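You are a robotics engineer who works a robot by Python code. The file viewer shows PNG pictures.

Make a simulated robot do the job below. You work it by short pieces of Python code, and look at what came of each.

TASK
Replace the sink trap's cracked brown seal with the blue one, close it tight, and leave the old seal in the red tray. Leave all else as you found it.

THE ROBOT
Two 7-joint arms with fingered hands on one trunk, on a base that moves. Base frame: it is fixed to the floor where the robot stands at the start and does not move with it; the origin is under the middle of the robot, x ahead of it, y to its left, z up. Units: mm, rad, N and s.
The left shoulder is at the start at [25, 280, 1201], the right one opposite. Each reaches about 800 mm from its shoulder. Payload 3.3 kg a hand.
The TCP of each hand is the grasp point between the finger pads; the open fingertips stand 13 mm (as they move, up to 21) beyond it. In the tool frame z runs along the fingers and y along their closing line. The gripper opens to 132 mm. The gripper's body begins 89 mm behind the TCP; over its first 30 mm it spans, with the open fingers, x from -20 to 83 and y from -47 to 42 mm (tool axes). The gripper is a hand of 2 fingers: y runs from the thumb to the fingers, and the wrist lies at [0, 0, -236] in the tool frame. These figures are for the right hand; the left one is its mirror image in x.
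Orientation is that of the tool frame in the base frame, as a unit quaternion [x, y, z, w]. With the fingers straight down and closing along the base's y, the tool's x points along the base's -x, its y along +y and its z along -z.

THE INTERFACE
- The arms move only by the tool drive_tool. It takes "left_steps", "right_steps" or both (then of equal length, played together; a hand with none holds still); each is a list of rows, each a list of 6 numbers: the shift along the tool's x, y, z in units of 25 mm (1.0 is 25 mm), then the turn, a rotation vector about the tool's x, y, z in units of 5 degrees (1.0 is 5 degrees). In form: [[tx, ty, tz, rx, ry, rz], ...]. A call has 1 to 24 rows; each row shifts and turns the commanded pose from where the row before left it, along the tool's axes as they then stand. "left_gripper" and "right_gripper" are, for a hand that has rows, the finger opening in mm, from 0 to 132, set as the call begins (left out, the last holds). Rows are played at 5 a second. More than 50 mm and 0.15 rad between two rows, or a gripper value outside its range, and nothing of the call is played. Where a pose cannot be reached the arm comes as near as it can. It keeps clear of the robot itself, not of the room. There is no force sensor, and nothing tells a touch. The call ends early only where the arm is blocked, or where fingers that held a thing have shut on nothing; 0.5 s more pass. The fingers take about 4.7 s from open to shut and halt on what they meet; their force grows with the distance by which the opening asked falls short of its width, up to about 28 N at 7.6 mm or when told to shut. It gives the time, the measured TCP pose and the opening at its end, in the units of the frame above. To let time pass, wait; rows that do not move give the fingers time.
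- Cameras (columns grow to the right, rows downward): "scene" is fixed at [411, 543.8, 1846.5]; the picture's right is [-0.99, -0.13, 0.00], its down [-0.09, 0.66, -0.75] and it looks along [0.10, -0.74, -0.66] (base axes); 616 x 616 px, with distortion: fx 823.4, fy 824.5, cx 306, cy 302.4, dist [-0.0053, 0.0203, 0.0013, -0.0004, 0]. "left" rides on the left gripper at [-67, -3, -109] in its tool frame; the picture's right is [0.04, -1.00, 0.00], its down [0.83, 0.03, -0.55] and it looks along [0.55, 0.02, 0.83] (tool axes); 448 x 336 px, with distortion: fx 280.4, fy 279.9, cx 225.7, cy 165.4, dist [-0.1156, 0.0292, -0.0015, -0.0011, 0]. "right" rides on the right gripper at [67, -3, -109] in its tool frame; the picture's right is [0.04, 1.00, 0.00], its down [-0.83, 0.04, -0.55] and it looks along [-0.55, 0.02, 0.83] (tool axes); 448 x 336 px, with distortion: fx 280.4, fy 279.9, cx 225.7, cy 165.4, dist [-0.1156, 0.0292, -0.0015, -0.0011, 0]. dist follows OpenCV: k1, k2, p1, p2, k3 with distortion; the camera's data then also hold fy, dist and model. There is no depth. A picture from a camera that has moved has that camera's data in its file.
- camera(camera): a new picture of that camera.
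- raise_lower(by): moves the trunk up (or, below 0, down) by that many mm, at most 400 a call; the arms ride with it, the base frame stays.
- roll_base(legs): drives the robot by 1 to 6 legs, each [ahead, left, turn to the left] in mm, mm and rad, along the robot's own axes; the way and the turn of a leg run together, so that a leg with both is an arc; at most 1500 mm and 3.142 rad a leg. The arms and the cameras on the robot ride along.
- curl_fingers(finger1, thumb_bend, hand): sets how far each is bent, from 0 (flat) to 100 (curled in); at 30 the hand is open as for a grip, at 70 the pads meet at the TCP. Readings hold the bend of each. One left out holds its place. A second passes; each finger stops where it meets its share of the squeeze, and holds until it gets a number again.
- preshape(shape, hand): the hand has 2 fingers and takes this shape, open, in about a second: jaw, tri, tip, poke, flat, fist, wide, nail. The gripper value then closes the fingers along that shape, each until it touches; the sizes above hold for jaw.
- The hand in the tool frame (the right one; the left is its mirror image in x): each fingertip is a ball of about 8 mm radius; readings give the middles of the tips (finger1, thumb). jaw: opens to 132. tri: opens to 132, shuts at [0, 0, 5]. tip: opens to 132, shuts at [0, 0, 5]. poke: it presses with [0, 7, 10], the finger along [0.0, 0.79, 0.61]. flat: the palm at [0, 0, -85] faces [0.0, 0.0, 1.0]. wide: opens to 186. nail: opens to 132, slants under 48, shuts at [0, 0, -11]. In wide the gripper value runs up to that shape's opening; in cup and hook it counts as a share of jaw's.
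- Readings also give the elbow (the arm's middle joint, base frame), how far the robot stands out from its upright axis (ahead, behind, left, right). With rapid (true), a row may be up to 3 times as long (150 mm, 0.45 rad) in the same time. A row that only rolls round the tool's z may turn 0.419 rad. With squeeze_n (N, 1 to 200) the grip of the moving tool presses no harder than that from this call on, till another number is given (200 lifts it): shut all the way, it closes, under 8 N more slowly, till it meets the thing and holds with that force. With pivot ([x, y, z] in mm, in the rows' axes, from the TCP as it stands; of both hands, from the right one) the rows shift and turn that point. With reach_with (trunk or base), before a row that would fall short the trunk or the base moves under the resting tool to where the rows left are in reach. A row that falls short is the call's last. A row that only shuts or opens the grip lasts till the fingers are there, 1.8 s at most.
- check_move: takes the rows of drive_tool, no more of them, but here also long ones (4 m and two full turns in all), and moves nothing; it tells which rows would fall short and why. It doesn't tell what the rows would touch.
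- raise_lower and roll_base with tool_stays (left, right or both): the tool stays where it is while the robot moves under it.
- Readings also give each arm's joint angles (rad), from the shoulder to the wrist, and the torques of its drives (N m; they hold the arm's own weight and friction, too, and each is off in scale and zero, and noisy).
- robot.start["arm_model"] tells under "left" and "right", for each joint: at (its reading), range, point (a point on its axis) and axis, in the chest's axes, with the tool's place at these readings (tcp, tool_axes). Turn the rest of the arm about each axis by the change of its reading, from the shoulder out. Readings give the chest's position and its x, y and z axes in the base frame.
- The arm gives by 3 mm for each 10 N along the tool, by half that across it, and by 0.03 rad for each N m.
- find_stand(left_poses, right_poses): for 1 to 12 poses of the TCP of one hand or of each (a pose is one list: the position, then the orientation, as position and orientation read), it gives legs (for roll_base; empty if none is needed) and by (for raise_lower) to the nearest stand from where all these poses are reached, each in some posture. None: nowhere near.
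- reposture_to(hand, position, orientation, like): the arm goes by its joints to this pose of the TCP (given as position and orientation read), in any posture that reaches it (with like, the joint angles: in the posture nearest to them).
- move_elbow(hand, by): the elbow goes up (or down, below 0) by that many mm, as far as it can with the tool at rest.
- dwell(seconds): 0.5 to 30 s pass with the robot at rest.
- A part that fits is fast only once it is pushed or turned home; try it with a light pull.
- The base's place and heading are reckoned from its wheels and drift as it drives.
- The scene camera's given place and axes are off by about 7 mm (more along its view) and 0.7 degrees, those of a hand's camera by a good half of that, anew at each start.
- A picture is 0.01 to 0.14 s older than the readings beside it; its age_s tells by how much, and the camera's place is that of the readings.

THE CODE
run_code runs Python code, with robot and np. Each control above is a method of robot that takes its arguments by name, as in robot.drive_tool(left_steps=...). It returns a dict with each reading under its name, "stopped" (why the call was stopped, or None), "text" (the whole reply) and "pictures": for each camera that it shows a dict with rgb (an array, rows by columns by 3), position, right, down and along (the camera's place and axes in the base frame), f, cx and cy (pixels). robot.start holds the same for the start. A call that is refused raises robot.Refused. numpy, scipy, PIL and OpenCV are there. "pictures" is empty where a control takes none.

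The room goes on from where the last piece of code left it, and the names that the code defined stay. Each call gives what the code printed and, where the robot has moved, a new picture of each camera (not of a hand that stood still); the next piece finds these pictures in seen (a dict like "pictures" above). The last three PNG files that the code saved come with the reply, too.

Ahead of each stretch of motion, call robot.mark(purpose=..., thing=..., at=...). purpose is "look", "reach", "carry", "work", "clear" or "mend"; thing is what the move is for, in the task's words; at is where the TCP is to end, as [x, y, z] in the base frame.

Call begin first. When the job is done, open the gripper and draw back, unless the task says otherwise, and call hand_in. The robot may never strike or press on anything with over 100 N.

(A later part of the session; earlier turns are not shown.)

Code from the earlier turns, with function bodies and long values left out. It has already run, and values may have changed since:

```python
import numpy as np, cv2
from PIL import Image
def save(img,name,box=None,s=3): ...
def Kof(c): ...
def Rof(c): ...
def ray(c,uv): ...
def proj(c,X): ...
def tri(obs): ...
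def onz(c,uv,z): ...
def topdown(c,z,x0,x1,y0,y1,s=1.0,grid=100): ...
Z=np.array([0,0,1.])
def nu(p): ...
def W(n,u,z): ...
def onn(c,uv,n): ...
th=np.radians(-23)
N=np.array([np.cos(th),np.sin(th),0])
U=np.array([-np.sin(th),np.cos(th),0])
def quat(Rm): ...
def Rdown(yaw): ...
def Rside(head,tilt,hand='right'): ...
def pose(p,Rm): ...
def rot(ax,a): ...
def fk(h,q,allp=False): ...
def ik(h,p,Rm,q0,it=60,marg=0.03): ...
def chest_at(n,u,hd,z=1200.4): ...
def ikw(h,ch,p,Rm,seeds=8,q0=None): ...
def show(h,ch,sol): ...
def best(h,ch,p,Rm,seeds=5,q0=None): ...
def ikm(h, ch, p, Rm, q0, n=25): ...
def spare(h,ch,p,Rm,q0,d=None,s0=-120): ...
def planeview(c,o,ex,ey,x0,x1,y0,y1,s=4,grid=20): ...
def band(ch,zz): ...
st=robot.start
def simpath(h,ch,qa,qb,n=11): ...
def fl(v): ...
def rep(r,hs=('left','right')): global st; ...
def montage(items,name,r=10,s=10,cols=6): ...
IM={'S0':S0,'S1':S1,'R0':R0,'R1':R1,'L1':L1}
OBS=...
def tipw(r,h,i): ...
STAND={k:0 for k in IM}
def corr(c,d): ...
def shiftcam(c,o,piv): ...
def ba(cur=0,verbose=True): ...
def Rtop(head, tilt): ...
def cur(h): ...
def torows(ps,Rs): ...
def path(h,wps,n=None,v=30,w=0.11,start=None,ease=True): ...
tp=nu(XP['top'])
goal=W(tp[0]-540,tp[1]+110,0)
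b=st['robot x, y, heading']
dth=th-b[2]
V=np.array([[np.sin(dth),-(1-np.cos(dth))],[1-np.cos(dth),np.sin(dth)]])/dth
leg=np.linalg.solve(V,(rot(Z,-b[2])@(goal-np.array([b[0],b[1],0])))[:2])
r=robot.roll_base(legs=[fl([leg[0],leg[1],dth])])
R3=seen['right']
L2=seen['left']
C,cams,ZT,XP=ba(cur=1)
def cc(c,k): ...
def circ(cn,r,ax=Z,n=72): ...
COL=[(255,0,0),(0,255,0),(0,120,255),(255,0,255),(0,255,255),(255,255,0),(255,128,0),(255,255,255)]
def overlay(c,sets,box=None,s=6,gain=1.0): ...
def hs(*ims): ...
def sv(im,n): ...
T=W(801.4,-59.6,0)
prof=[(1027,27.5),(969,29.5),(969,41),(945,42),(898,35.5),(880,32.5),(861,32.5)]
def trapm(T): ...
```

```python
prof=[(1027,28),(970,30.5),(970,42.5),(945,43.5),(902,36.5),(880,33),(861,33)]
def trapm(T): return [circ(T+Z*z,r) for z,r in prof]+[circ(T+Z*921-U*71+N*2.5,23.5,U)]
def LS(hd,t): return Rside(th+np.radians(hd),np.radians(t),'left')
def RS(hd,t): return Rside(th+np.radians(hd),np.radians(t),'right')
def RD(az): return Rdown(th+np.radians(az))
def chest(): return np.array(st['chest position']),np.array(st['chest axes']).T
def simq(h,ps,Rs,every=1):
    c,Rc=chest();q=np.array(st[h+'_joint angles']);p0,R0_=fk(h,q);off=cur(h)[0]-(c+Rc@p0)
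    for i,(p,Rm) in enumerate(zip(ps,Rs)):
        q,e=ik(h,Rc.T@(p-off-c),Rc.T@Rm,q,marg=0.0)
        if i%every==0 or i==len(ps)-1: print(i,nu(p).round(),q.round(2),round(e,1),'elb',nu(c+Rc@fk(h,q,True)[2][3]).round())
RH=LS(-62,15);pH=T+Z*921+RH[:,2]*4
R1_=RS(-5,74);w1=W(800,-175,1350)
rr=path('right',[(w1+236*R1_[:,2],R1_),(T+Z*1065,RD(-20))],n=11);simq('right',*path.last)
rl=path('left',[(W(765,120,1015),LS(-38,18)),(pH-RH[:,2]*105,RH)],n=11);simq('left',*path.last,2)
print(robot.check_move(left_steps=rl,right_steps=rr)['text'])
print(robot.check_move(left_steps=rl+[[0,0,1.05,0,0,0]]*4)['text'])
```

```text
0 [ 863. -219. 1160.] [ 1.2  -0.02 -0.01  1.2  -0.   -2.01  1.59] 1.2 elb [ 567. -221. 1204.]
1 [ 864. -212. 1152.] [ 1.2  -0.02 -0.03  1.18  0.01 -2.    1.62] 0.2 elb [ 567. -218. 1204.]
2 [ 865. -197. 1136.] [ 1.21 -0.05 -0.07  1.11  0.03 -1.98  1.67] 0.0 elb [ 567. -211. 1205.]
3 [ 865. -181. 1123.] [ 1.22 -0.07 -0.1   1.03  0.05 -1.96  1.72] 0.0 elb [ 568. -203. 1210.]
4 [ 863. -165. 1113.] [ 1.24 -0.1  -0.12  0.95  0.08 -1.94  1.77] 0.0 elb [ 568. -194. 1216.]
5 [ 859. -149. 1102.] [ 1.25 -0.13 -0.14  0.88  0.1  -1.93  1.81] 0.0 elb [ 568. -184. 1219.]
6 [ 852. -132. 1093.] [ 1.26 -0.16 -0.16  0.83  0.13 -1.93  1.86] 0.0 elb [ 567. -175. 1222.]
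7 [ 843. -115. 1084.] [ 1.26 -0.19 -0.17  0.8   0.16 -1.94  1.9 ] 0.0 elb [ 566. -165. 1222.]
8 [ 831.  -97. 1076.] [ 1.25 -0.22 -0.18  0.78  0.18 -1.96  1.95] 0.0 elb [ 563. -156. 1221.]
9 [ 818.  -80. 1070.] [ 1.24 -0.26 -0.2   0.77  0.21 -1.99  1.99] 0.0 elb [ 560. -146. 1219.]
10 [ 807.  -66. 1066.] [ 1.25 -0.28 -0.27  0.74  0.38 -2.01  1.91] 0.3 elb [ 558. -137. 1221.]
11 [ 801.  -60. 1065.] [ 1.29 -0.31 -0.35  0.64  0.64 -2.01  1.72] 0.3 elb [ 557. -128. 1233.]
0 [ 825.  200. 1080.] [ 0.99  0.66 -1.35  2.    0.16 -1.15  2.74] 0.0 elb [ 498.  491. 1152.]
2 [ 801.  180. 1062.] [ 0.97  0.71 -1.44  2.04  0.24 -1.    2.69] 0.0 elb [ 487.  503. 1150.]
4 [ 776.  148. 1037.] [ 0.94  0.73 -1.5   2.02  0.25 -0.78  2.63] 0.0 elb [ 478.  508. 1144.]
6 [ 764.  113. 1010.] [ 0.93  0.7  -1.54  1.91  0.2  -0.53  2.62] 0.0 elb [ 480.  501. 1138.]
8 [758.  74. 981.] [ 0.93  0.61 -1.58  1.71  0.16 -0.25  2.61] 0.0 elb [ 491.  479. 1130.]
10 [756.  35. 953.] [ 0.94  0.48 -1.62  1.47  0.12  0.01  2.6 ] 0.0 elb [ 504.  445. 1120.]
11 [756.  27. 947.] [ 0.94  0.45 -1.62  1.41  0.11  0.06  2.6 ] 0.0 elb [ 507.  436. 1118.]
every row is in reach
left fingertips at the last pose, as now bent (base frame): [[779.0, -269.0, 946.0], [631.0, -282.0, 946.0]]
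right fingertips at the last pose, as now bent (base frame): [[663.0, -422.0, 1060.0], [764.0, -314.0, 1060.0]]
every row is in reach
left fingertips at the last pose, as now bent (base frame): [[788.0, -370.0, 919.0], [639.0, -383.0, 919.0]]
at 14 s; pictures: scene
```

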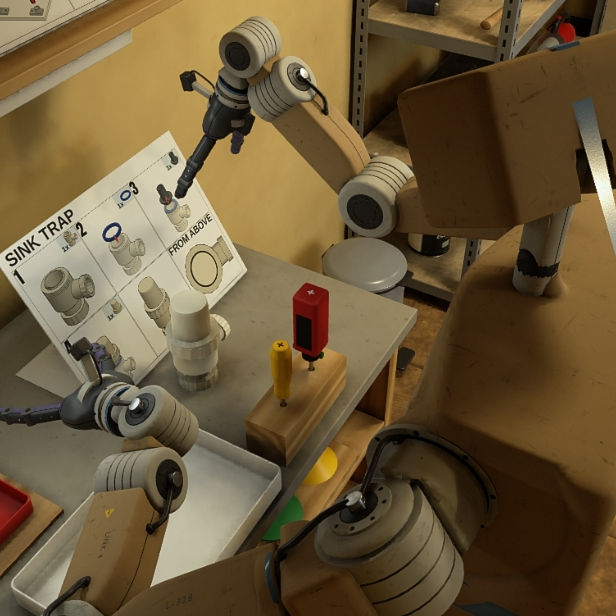

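```python
robot.mark(purpose='reach',thing='sink trap',at=fl(pH))
r=robot.drive_tool(left_steps=rl,right_steps=rr,left_gripper=102,right_gripper=82);rep(r)
Pc=r['pictures'];print(Pc.keys())
L4=Pc['left'];R4=Pc['right'];S4=Pc['scene'];st4=st
sv(overlay(cc(L4,'L'),trapm(T),(100,0,350,200),5),'a.png')
sv(overlay(cc(R4,'R'),trapm(T),(120,0,350,200),5),'b.png')
```

```text
t 17.1 stopped None base [262.9, -57.0, -0.407] chest [269.8, -56.5, 1283.8]
left nu [755.9  25.3 947.9] z [ 0.459 -0.85  -0.257] x [-0.125  0.225 -0.966] w 99.4 q [0.881, 0.445, -1.515, 1.412, 0.044, 0.059, 2.534] tq [11.52, 0.92, 5.59, 3.16, 1.37, 0.45, -0.01] elb [ 500.  432. 1112.]
right nu [ 799.9  -61.1 1064.6] z [-0.004 -0.    -1.   ] x [ 0.941 -0.339 -0.004] w 82.1 q [1.23, -0.291, -0.227, 0.771, 0.274, -2.019, 2.018] tq [14.88, -1.44, 1.02, 4.66, -0.02, 0.14, -0.03] elb [ 554. -137. 1214.]
dict_keys([])
Traceback (most recent call last):
  File "code22", line 5, in <module>
    L4=Pc['left'];R4=Pc['right'];S4=Pc['scene'];st4=st
       ~~^^^^^^^^
KeyError: 'left'
at 17 s; pictures: scene, right, left
```

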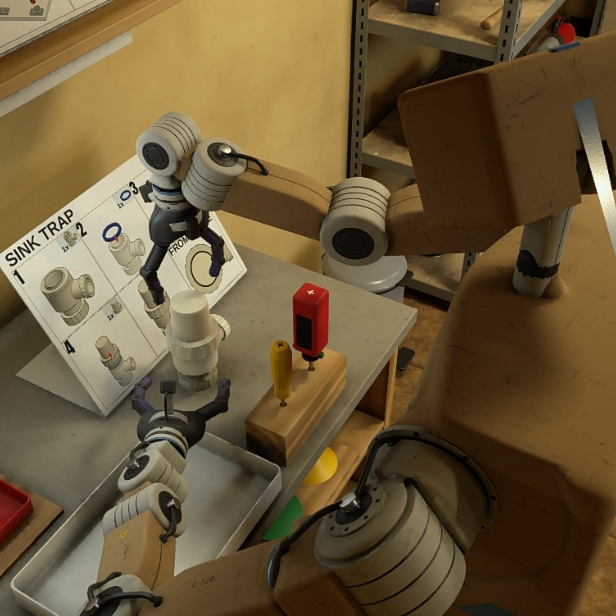

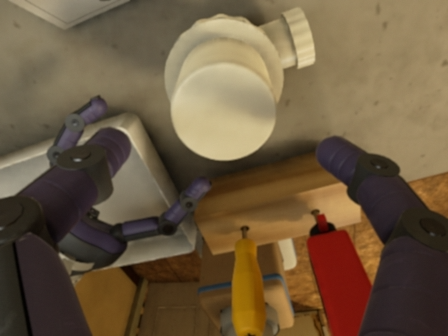

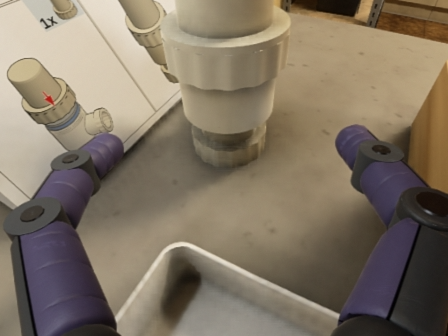

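```python
L4=seen['left'];R4=seen['right'];S4=seen['scene'];st4=st
def tips(h,r=None):
    r=st if r is None else r
    return [tipw(r,h,0),tipw(r,h,1)]
def balls(c,ps,rad=8.5): return np.vstack([circ(p,rad,p-c['position'],30) for p in ps])
print(st['left_fingertips'],st['right_fingertips'],st['left_bend'],st['right_bend'])
c=cc(L4,'L');sv(overlay(c,trapm(T)+[balls(c,tips('left'))],(80,0,390,200),4),'a.png')
c=cc(R4,'R');sv(overlay(c,trapm(T)+[balls(c,tips('left')+tips('right'))],(60,0,380,230),4),'b.png')
c=cc(S4,'S');sv(overlay(c,[balls(c,tips('left')+tips('right'))],(110,170,270,460),4),'c.png')
```

```text
[[1.0, 59.2, 5.4], [0.1, -60.3, 4.6]] [[0.6, 49.3, 6.1], [0.2, -49.9, 5.2]] [39.0, 40.0] [45.0, 45.0]
at 17 s; pictures: a.png, b.png, c.png
```

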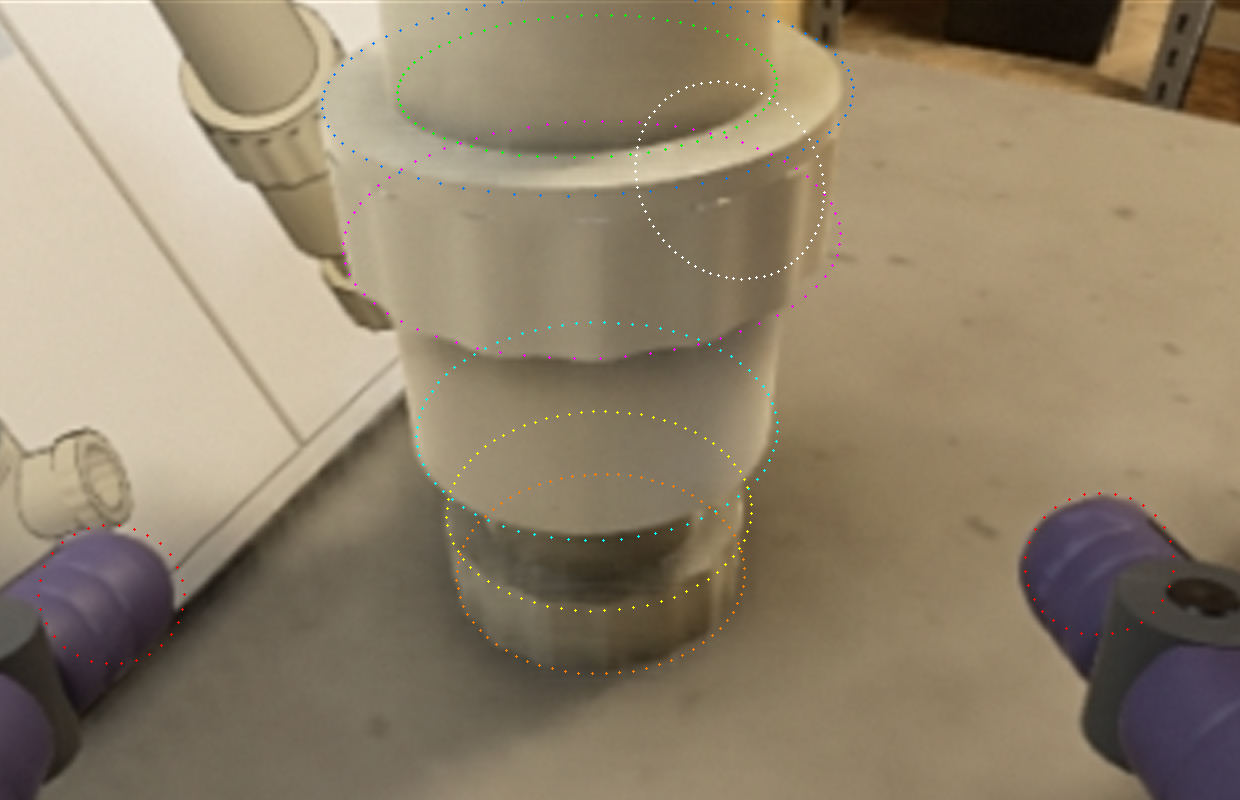

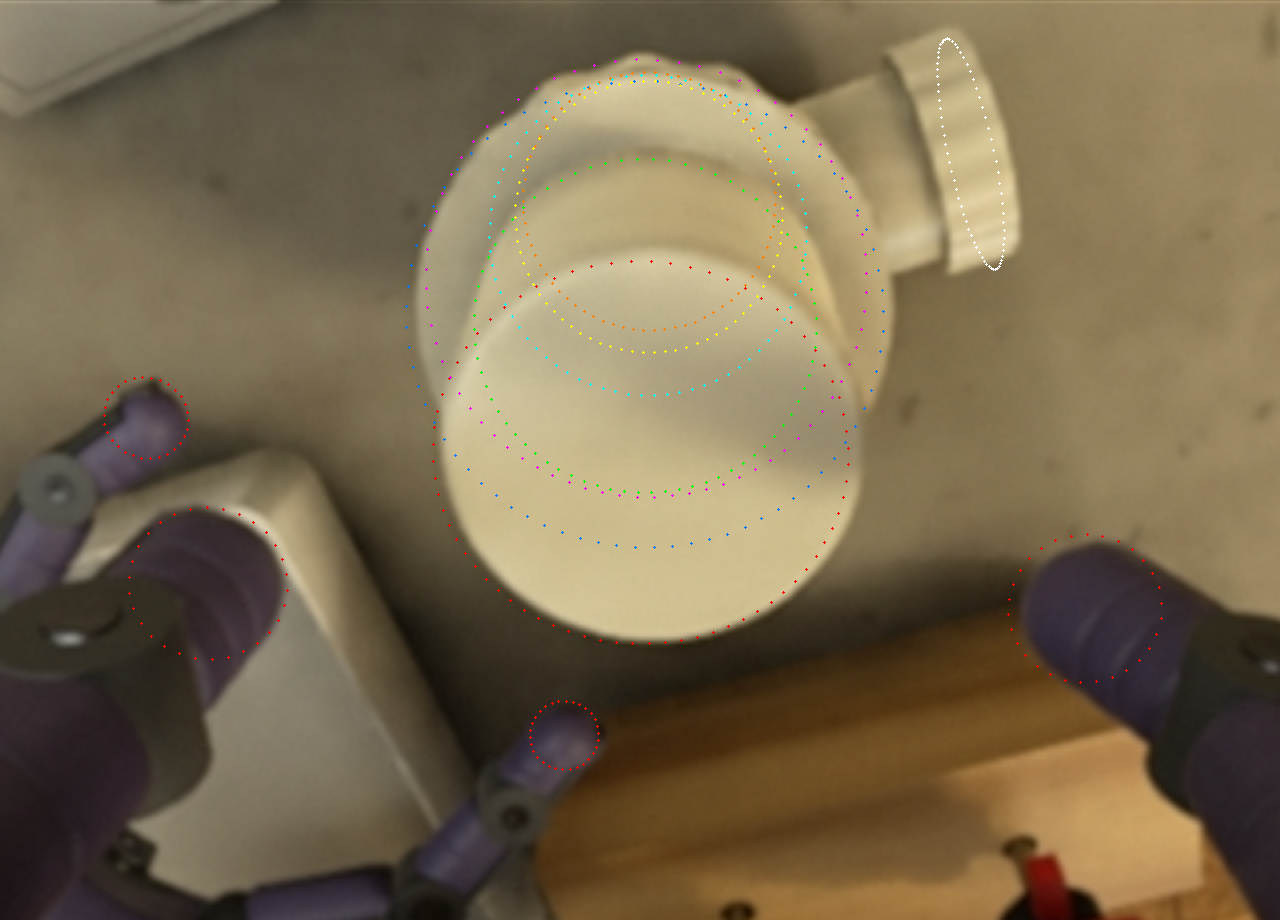

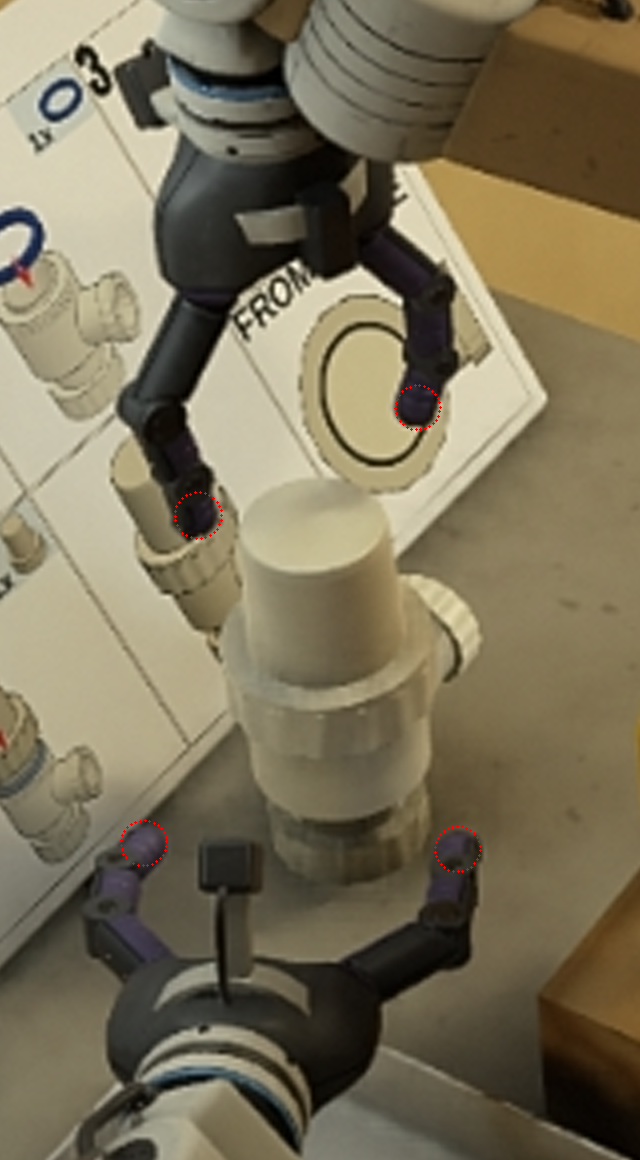

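```python
T=W(802.5,-61,0)
pH=T+Z*921+RH[:,2]*3
rl=path('left',[(pH,RH)],n=7);rr=path('right',[(T+Z*995,RD(-50))],n=7)
print(robot.check_move(left_steps=rl,right_steps=rr)['text'])
robot.mark(purpose='reach',thing='sink trap',at=fl(pH))
r=robot.drive_tool(left_steps=rl,right_steps=rr,left_gripper=90,right_gripper=74);rep(r)
Z6=[0,0,0,0,0,0]
r=robot.drive_tool(left_steps=[Z6],left_gripper=0);rep(r);print(st['left_fingertips'])
```

```text
every row is in reach
left fingertips at the last pose, as now bent (base frame): [[773.0, -371.0, 918.0], [654.0, -380.0, 918.0]]
right fingertips at the last pose, as now bent (base frame): [[670.0, -383.0, 990.0], [764.0, -355.0, 991.0]]
t 19.9 stopped None base [262.9, -57.0, -0.407] chest [269.6, -57.2, 1283.8]
left nu [802.9 -64.3 919.3] z [ 0.452 -0.853 -0.261] x [-0.122  0.231 -0.965] w 86.0 q [0.906, -0.005, -1.48, 0.75, 0.003, 0.274, 2.506] tq [13.39, -1.99, 4.31, 2.24, 1.28, 0.64, 0.03] elb [ 517.  304. 1104.]
right nu [804.1 -60.5 995.3] z [ 0.005  0.003 -1.   ] x [ 0.638 -0.77   0.001] w 72.4 q [1.131, -0.3, -0.255, 0.696, 0.386, -1.848, 2.452] tq [14.66, -2.4, 1.16, 4.81, -0.01, 0.15, -0.04] elb [ 543. -136. 1189.]
t 21.7 stopped None base [262.9, -57.0, -0.407] chest [268.2, -58.5, 1286.2]
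left nu [803.1 -64.7 919.2] z [ 0.452 -0.853 -0.261] x [-0.122  0.231 -0.965] w 61.6 q [0.906, -0.005, -1.48, 0.749, 0.003, 0.274, 2.506] tq [12.64, -2.13, 4.08, 2.89, 1.49, 0.49, -0.02] elb [ 517.  299. 1108.]
right nu [803.8 -60.6 995.6] z [ 0.005  0.003 -1.   ] x [ 0.638 -0.77   0.001] w 72.4 q [1.129, -0.298, -0.258, 0.703, 0.387, -1.854, 2.45] tq [14.71, -1.93, 0.83, 4.97, 0.06, 0.06, -0.04] elb [ 543. -136. 1189.]
[[0.4, 39.2, 5.2], [-0.3, -39.9, 3.6]]
at 22 s; pictures: scene, right, left
```

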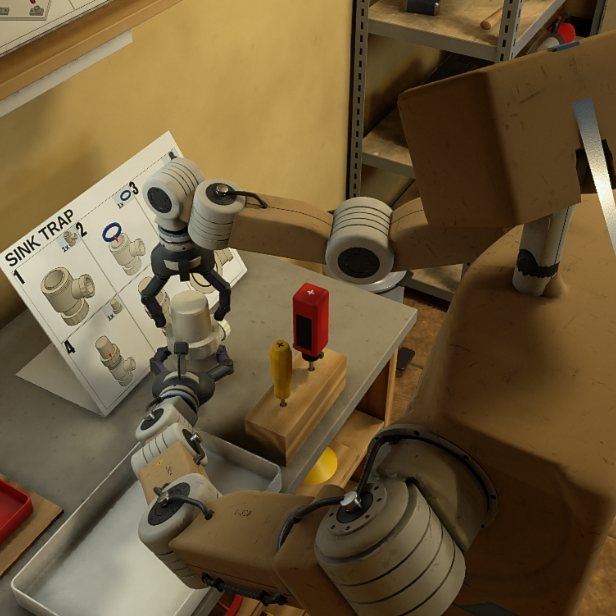

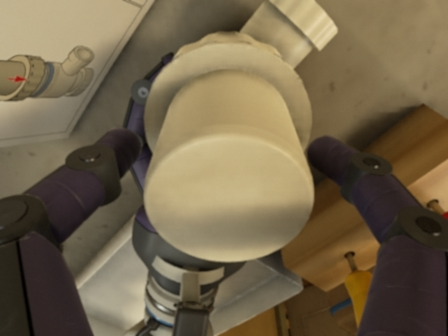

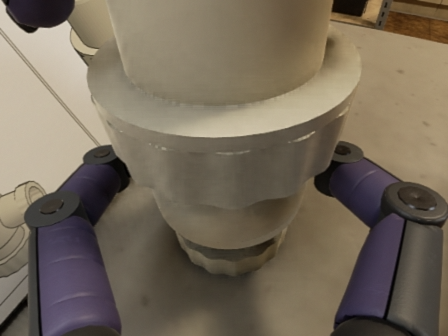

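```python
L5=seen['left'];R5=seen['right'];S5=seen['scene'];st5=st
c=cc(L5,'L');sv(overlay(c,trapm(T)+[balls(c,tips('left')+tips('right'))],None,3),'a.png')
c=cc(R5,'R');sv(overlay(c,trapm(T)+[balls(c,tips('left')+tips('right'))],None,3,1.4),'b.png')
c=cc(S5,'S');sv(hs(overlay(c,trapm(T),(130,270,250,420),6,1.4),overlay(cc(S4,'S'),trapm(T),(130,270,250,420),6,1.4)),'c.png')
print(st['left_bend'],st['right_fingertips'])
```

```text
[51.0, 51.0] [[0.0, 44.4, 5.4], [0.6, -44.6, 3.9]]
at 22 s; pictures: a.png, b.png, c.png
```

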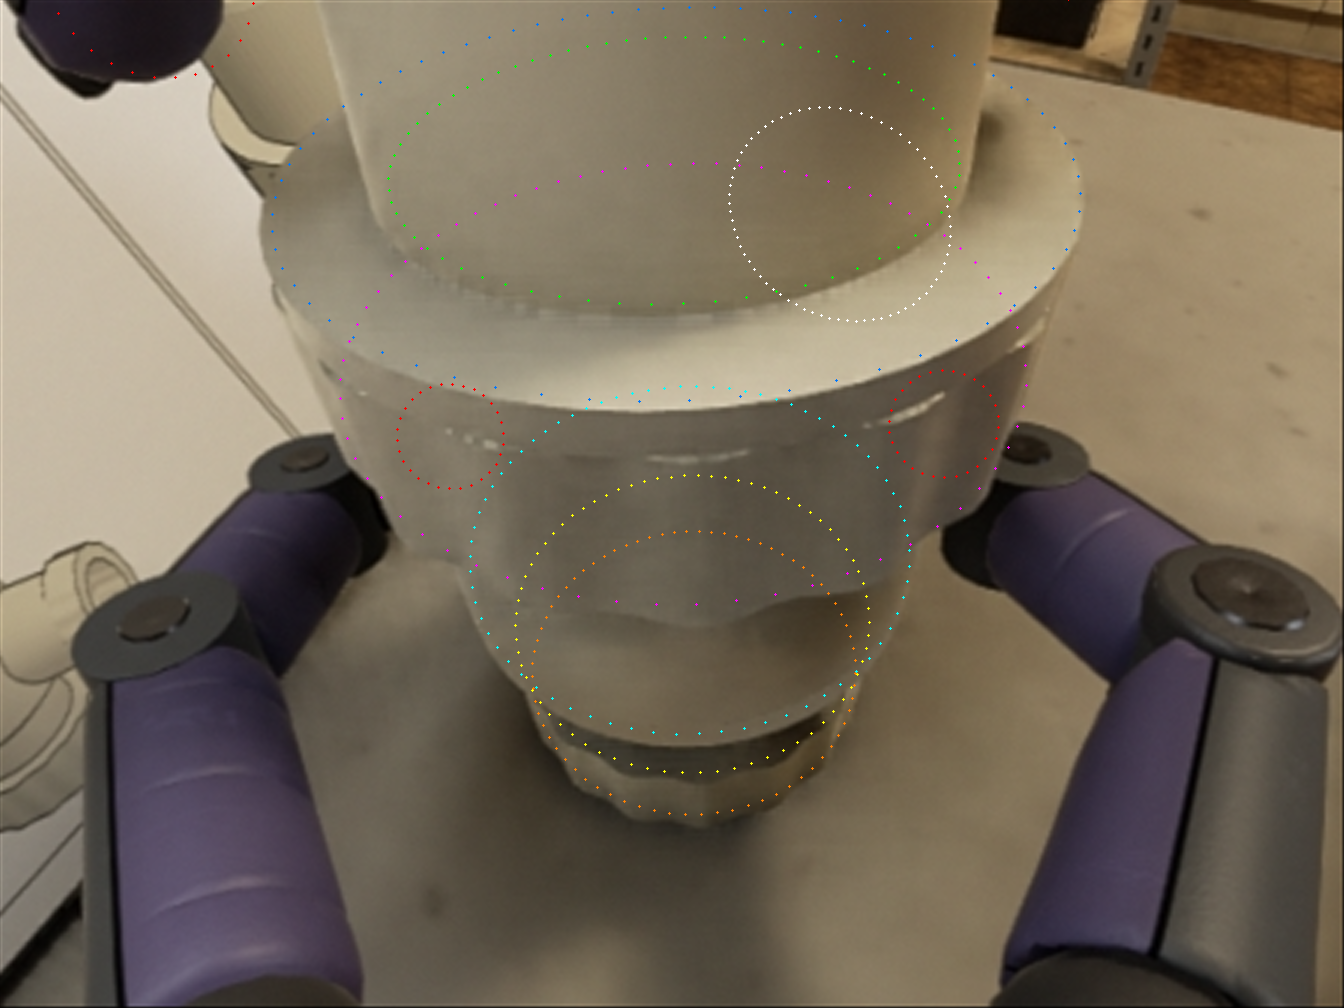

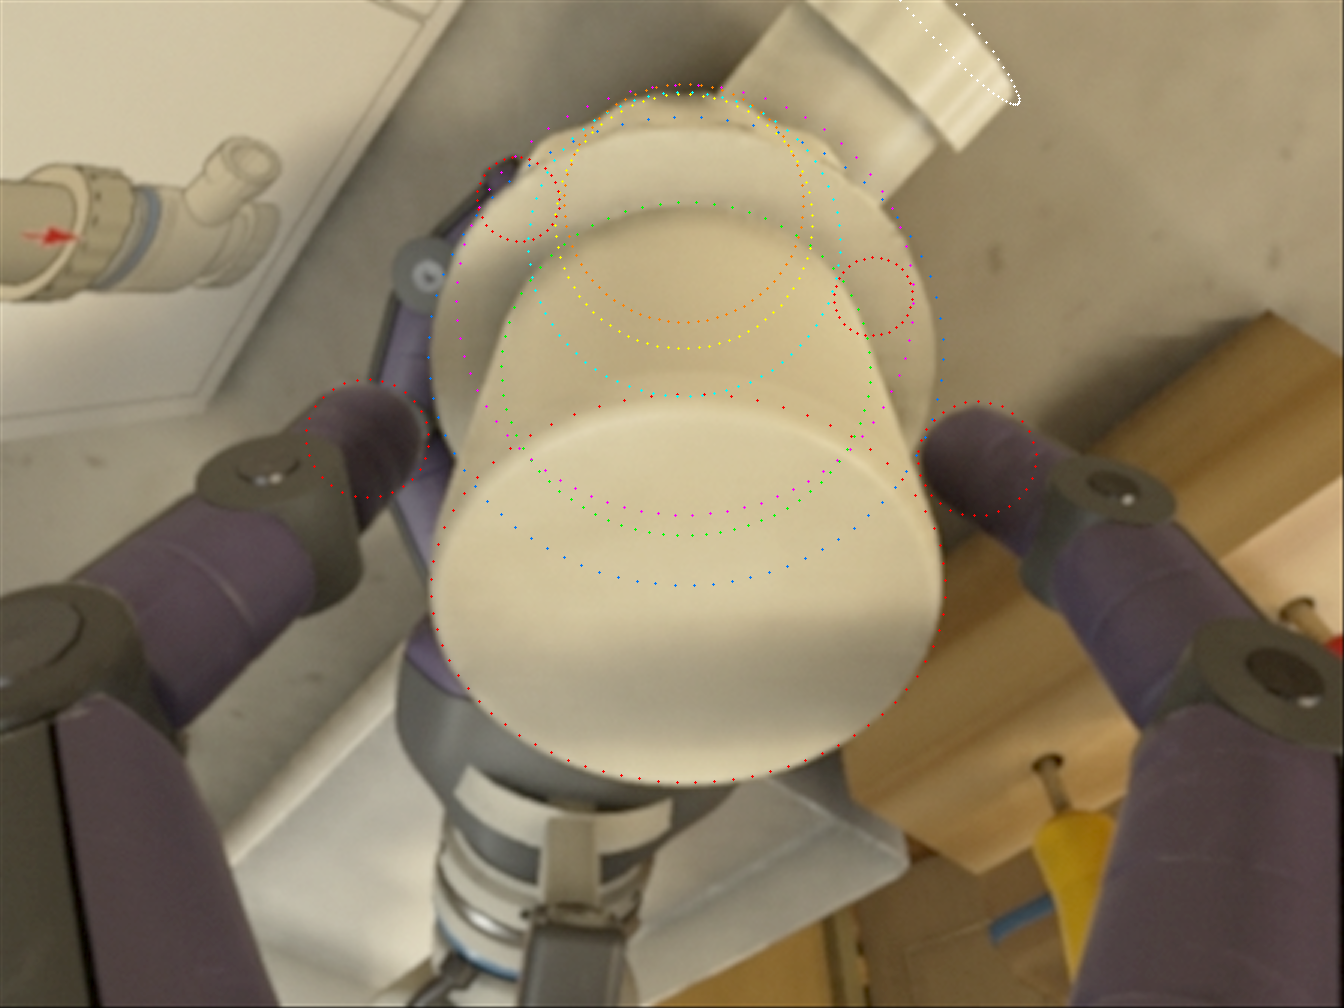

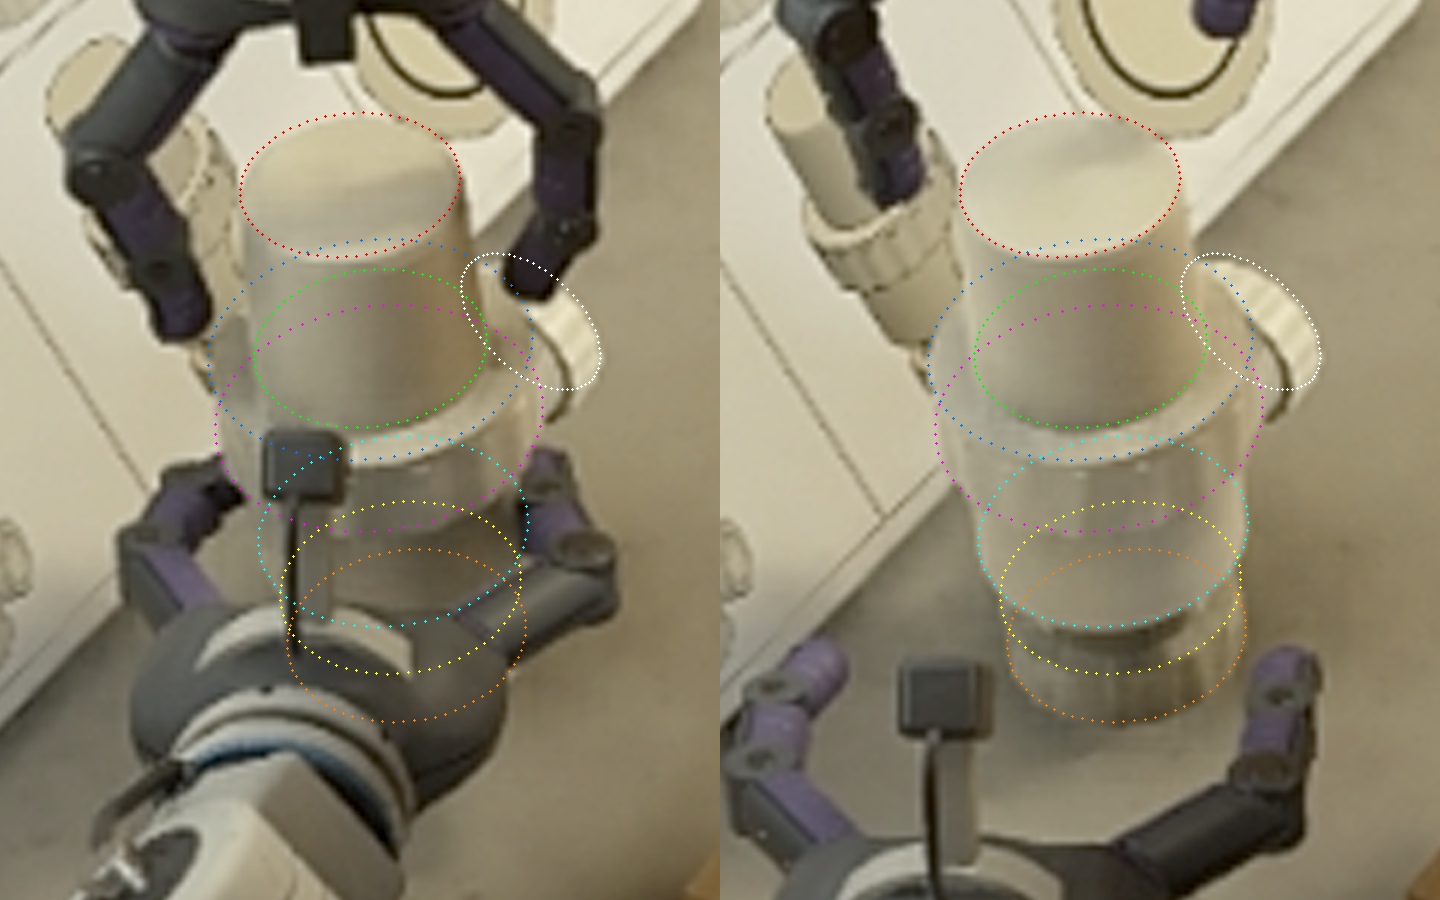

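```python
def snap(*ns):
    out={}
    for n in ns: out[n]=robot.camera(camera=n)['pictures'][n]
    return out
T=W(802.3,-60.7,0)
robot.mark(purpose='reach',thing="sink trap's cup",at=fl(T+Z*995))
rr=path('right',[(T+Z*995.5,RD(-50))],n=1,ease=False)
r=robot.drive_tool(right_steps=rr+[Z6]*5,right_gripper=0);rep(r,['right'])
A=snap('left','right')
robot.mark(purpose='work',thing="sink trap's cup",at=fl(T+Z*996))
r=robot.drive_tool(right_steps=[[0,0,0,0,0,-a] for a in (0.6,1.2,1.6,1.6,1.6,1.4)]);rep(r)
B=snap('left','right')
sv(np.vstack([hs(overlay(A['left'],[],None,1.5),overlay(B['left'],[],None,1.5)),hs(overlay(A['right'],[],None,1.5),overlay(B['right'],[],None,1.5))]),'a.png')
```

```text
t 23.4 stopped None base [262.9, -57.0, -0.407] chest [268.3, -58.4, 1286.2]
right nu [802.2 -61.4 994.7] z [-0.004 -0.001 -1.   ] x [ 0.644 -0.765 -0.002] w 53.0 q [1.138, -0.302, -0.253, 0.682, 0.38, -1.85, 2.45] tq [15.16, -2.27, 0.82, 4.58, -0.01, -0.04, -0.08] elb [ 544. -136. 1191.]
t 24.9 stopped None base [262.9, -57.0, -0.407] chest [268.2, -58.2, 1286.2]
left nu [802.5 -64.5 919.4] z [ 0.444 -0.857 -0.26 ] x [-0.12   0.231 -0.966] w 61.1 q [0.908, -0.005, -1.482, 0.745, 0.0, 0.281, 2.505] tq [13.49, -0.91, 4.4, 2.67, 1.49, 0.54, 0.0] elb [ 517.  303. 1106.]
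right nu [802.4 -59.2 995.2] z [-0.002 -0.002 -1.   ] x [ 0.985 -0.174 -0.001] w 53.0 q [1.103, -0.288, -0.175, 0.757, 0.082, -1.871, 1.997] tq [14.11, -0.8, 0.85, 4.33, -0.16, -0.18, -0.12] elb [ 545. -140. 1184.]
at 25 s; pictures: scene, right, a.png
```

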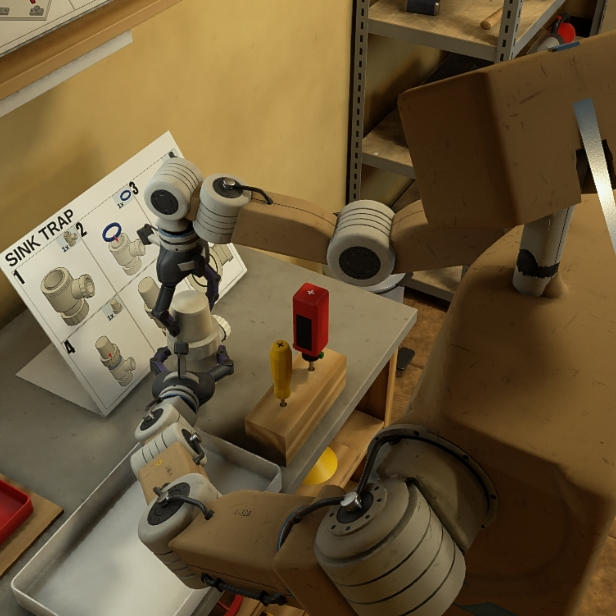

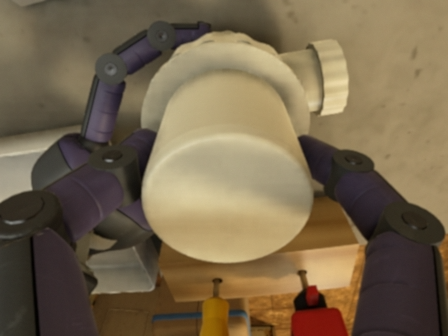

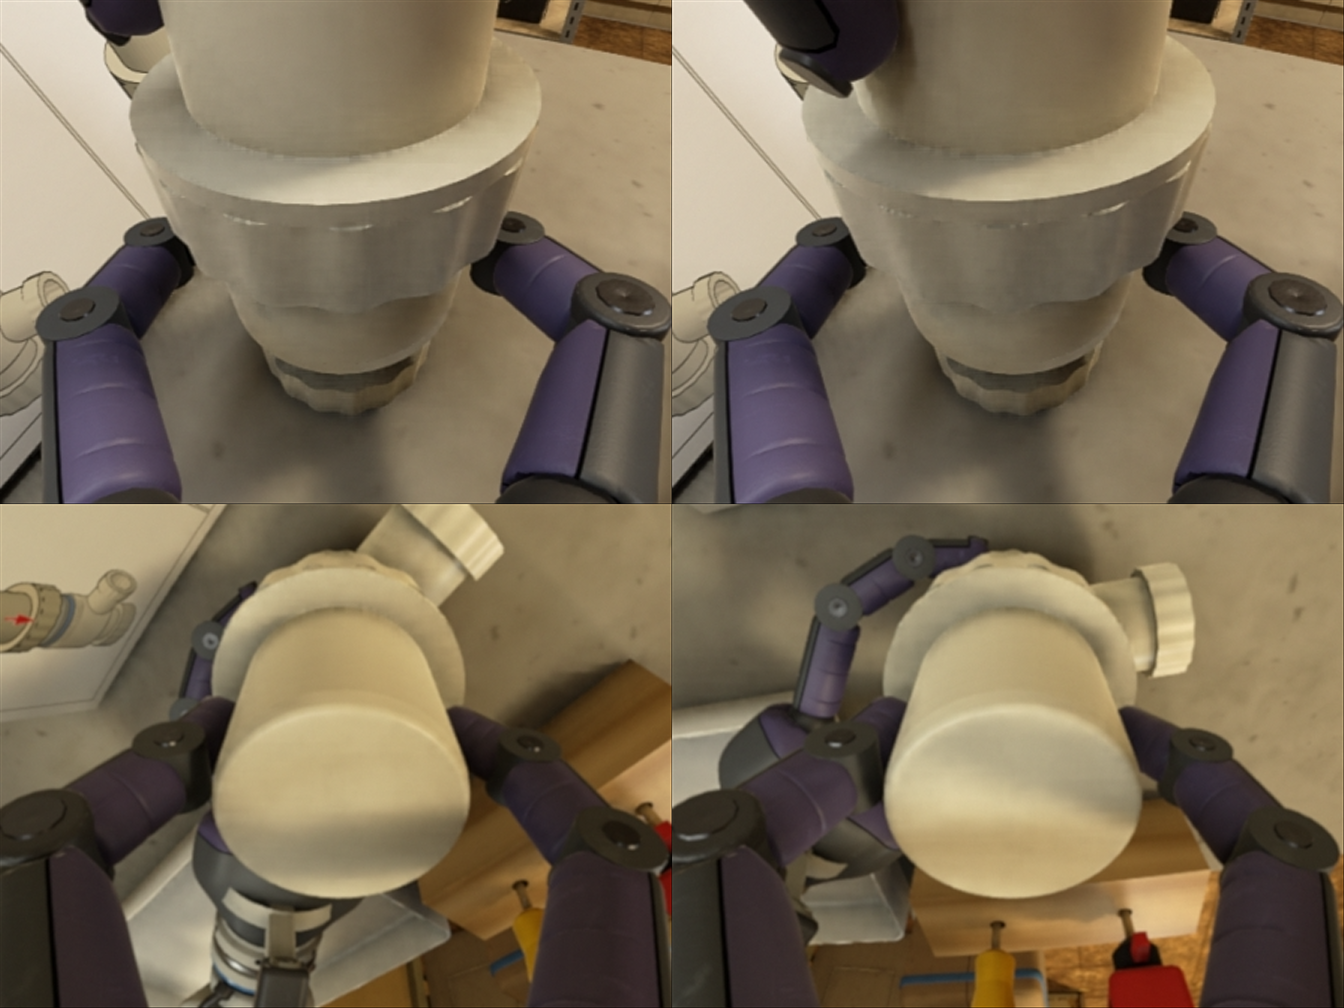

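```python
def onplane(c,uv,p0,nrm):
    o,d=ray(c,uv);return o+d*((p0-o)@nrm)/(d@nrm)
p,Rm=cur('right');c=cc(B['right'],'R')
for uv in [(22,208),(424,224),(112,157),(353,161)]: print(Rm.T@(onplane(c,uv,p+Rm[:,0]*11,Rm[:,0])-p))
print('left cam',nu(cc(B['left'],'L')['position']-T),nu(onz(cc(R5,'R'),(192,303),1032)-T))
print('body in left tool',cur('left')[1].T@(T+Z*920-cur('left')[0]))
sv(np.vstack([overlay(A['right'],[],(150,20,300,70),8),overlay(B['right'],[],(150,20,300,70),8)]),'a.png')
rows=[[0,0,-0.125*a/72,0,0,-a] for a in [1.5,3]+[4]*11+[2.5,1]];print(sum(r[5] for r in rows)*5)
print(robot.check_move(right_steps=rows)['text'])
```

```text
[ 11.    -54.625 -47.878]
[ 11.     55.911 -49.201]
[ 11.    -38.349 -20.853]
[ 11.     46.801 -17.647]
left cam [ -42.995   75.867 1012.453] [ -22.544   48.046 1032.   ]
body in left tool [ 0.313  1.571 -3.469]
-260.0
every row is in reach
right fingertips at the last pose, as now bent (base frame): [[689.0, -345.0, 993.0], [740.0, -392.0, 994.0]]
at 25 s; pictures: scene, a.png
```

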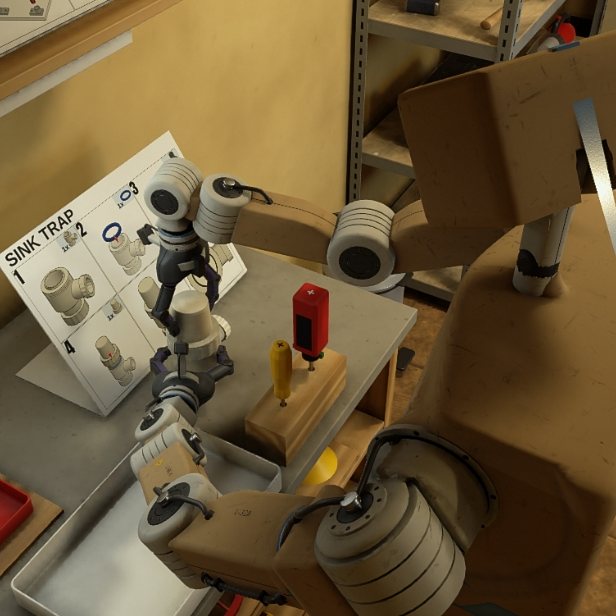

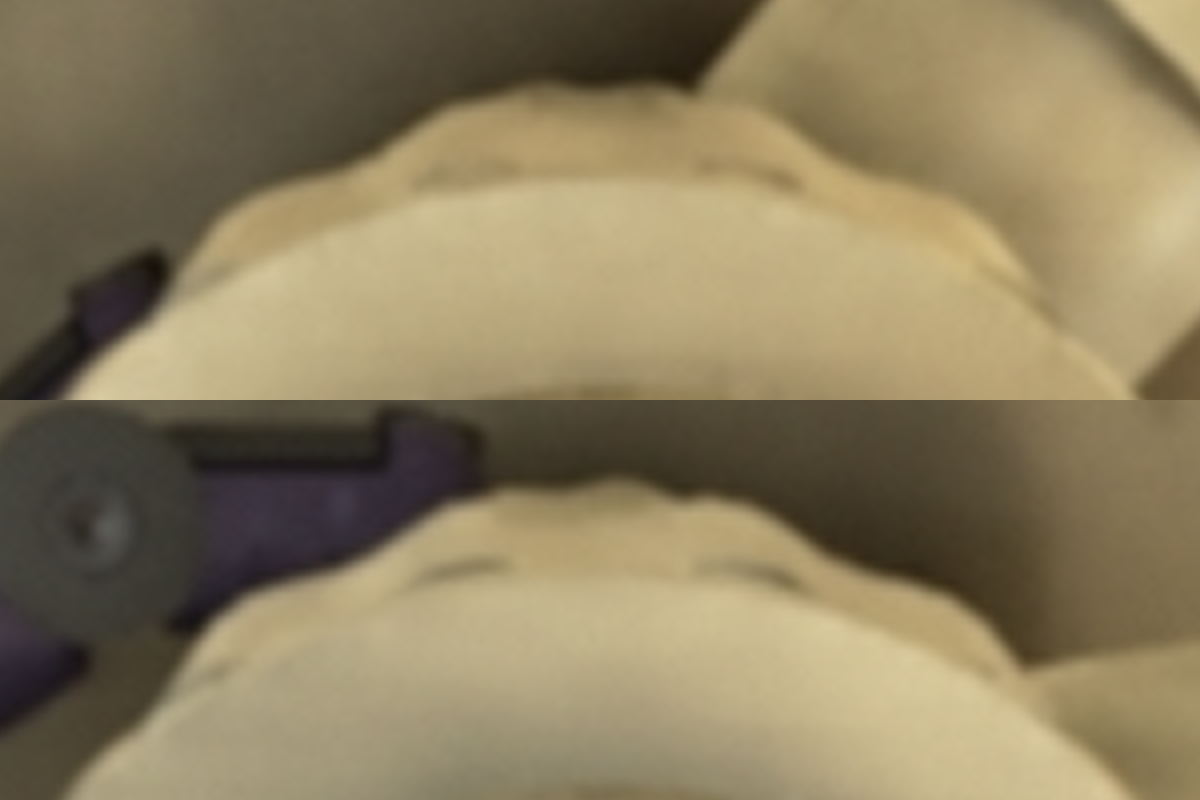

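```python
rows=[[0,0,-0.16*a/72,0,0,-a] for a in [1.5,3]+[3.833]*12+[2.5,1]]
r=robot.drive_tool(right_steps=rows);rep(r)
D=snap('left','right')
sv(np.vstack([hs(overlay(A['left'],[],None,1.5),overlay(D['left'],[],None,1.5)),hs(overlay(A['right'],[],None,1.5),overlay(D['right'],[],None,1.5))]),'a.png')
```

```text
t 28.5 stopped None base [262.9, -57.0, -0.407] chest [268.0, -58.5, 1286.6]
left nu [803.1 -63.8 919.4] z [ 0.444 -0.857 -0.262] x [-0.122  0.232 -0.965] w 61.1 q [0.909, -0.005, -1.48, 0.742, -0.002, 0.286, 2.508] tq [12.2, -2.88, 3.47, 3.54, 0.93, 0.95, -0.09] elb [ 515.  303. 1105.]
right nu [803.  -60.2 997.8] z [-0.005 -0.003 -1.   ] x [-0.167 -0.986  0.004] w 53.2 q [1.375, -0.225, -0.012, 0.234, -0.822, -1.621, -1.932] tq [16.73, -0.36, 1.37, 5.2, 0.07, 0.44, -0.04] elb [ 572. -164. 1255.]
at 28 s; pictures: scene, right, a.png
```

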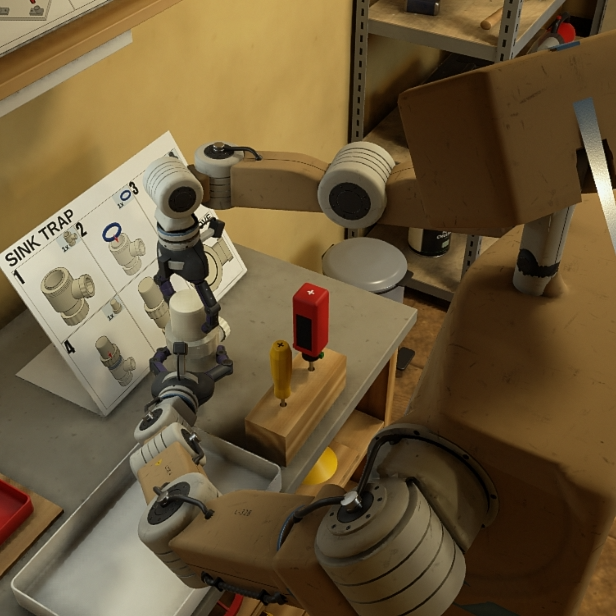

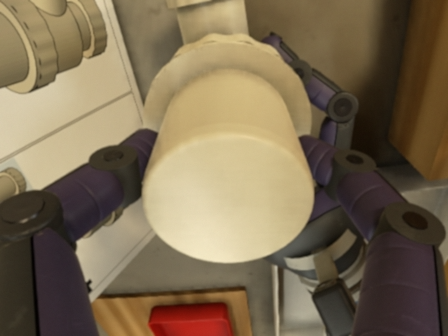

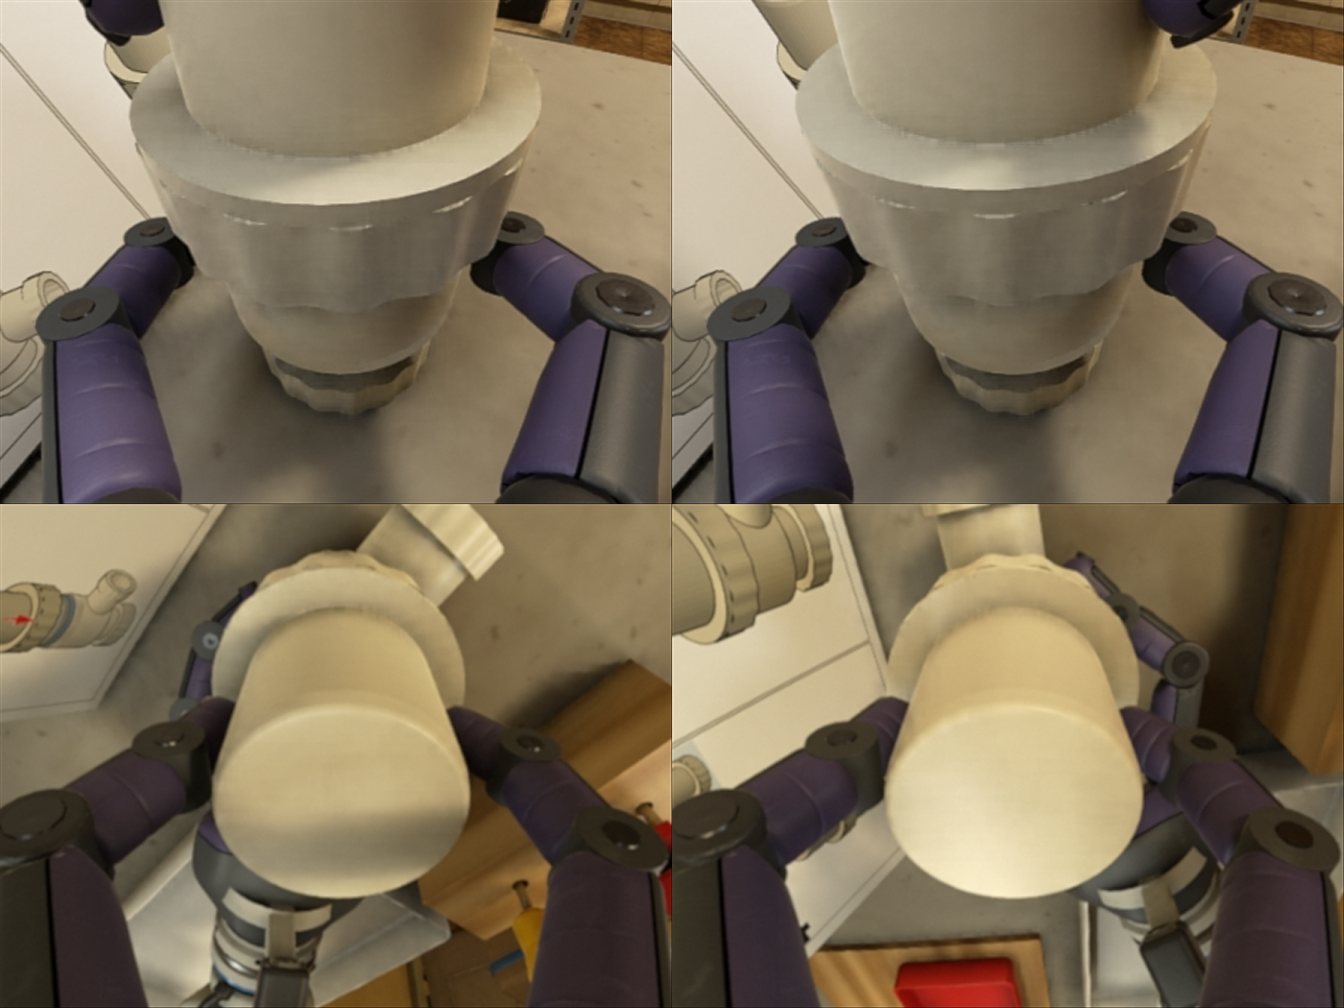

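```python
rows=[[0,0,-0.16*a/72,0,0,-a] for a in [2,3.5,3.5,2]]+[[0,0,-0.08,0,0,0]]*2
print(robot.check_move(right_steps=rows)['text'])
r=robot.drive_tool(right_steps=rows);rep(r)
E=snap('left','right')
sv(np.vstack([hs(overlay(D['left'],[],None,1.5),overlay(E['left'],[],None,1.5)),hs(overlay(D['right'],[],None,1.5),overlay(E['right'],[],None,1.5))]),'a.png')
```

```text
every row is in reach
right fingertips at the last pose, as now bent (base frame): [[683.0, -382.0, 998.0], [747.0, -356.0, 999.0]]
t 29.9 stopped None base [262.9, -57.0, -0.407] chest [268.5, -58.8, 1286.7]
left nu [803.5 -63.2 922. ] z [ 0.445 -0.857 -0.259] x [-0.122  0.229 -0.966] w 61.1 q [0.909, -0.002, -1.48, 0.75, -0.002, 0.283, 2.508] tq [10.98, -1.36, 2.63, 2.34, 0.09, 0.14, -0.06] elb [ 517.  302. 1105.]
right nu [ 804.3  -61.1 1001.4] z [-0.006 -0.001 -1.   ] x [ 0.707 -0.707 -0.004] w 52.9 q [1.391, -0.222, -0.01, 0.211, -0.82, -1.614, -2.892] tq [19.39, -1.09, 1.82, 6.51, -0.12, 0.33, -0.02] elb [ 569. -164. 1261.]
at 30 s; pictures: scene, right, a.png
```

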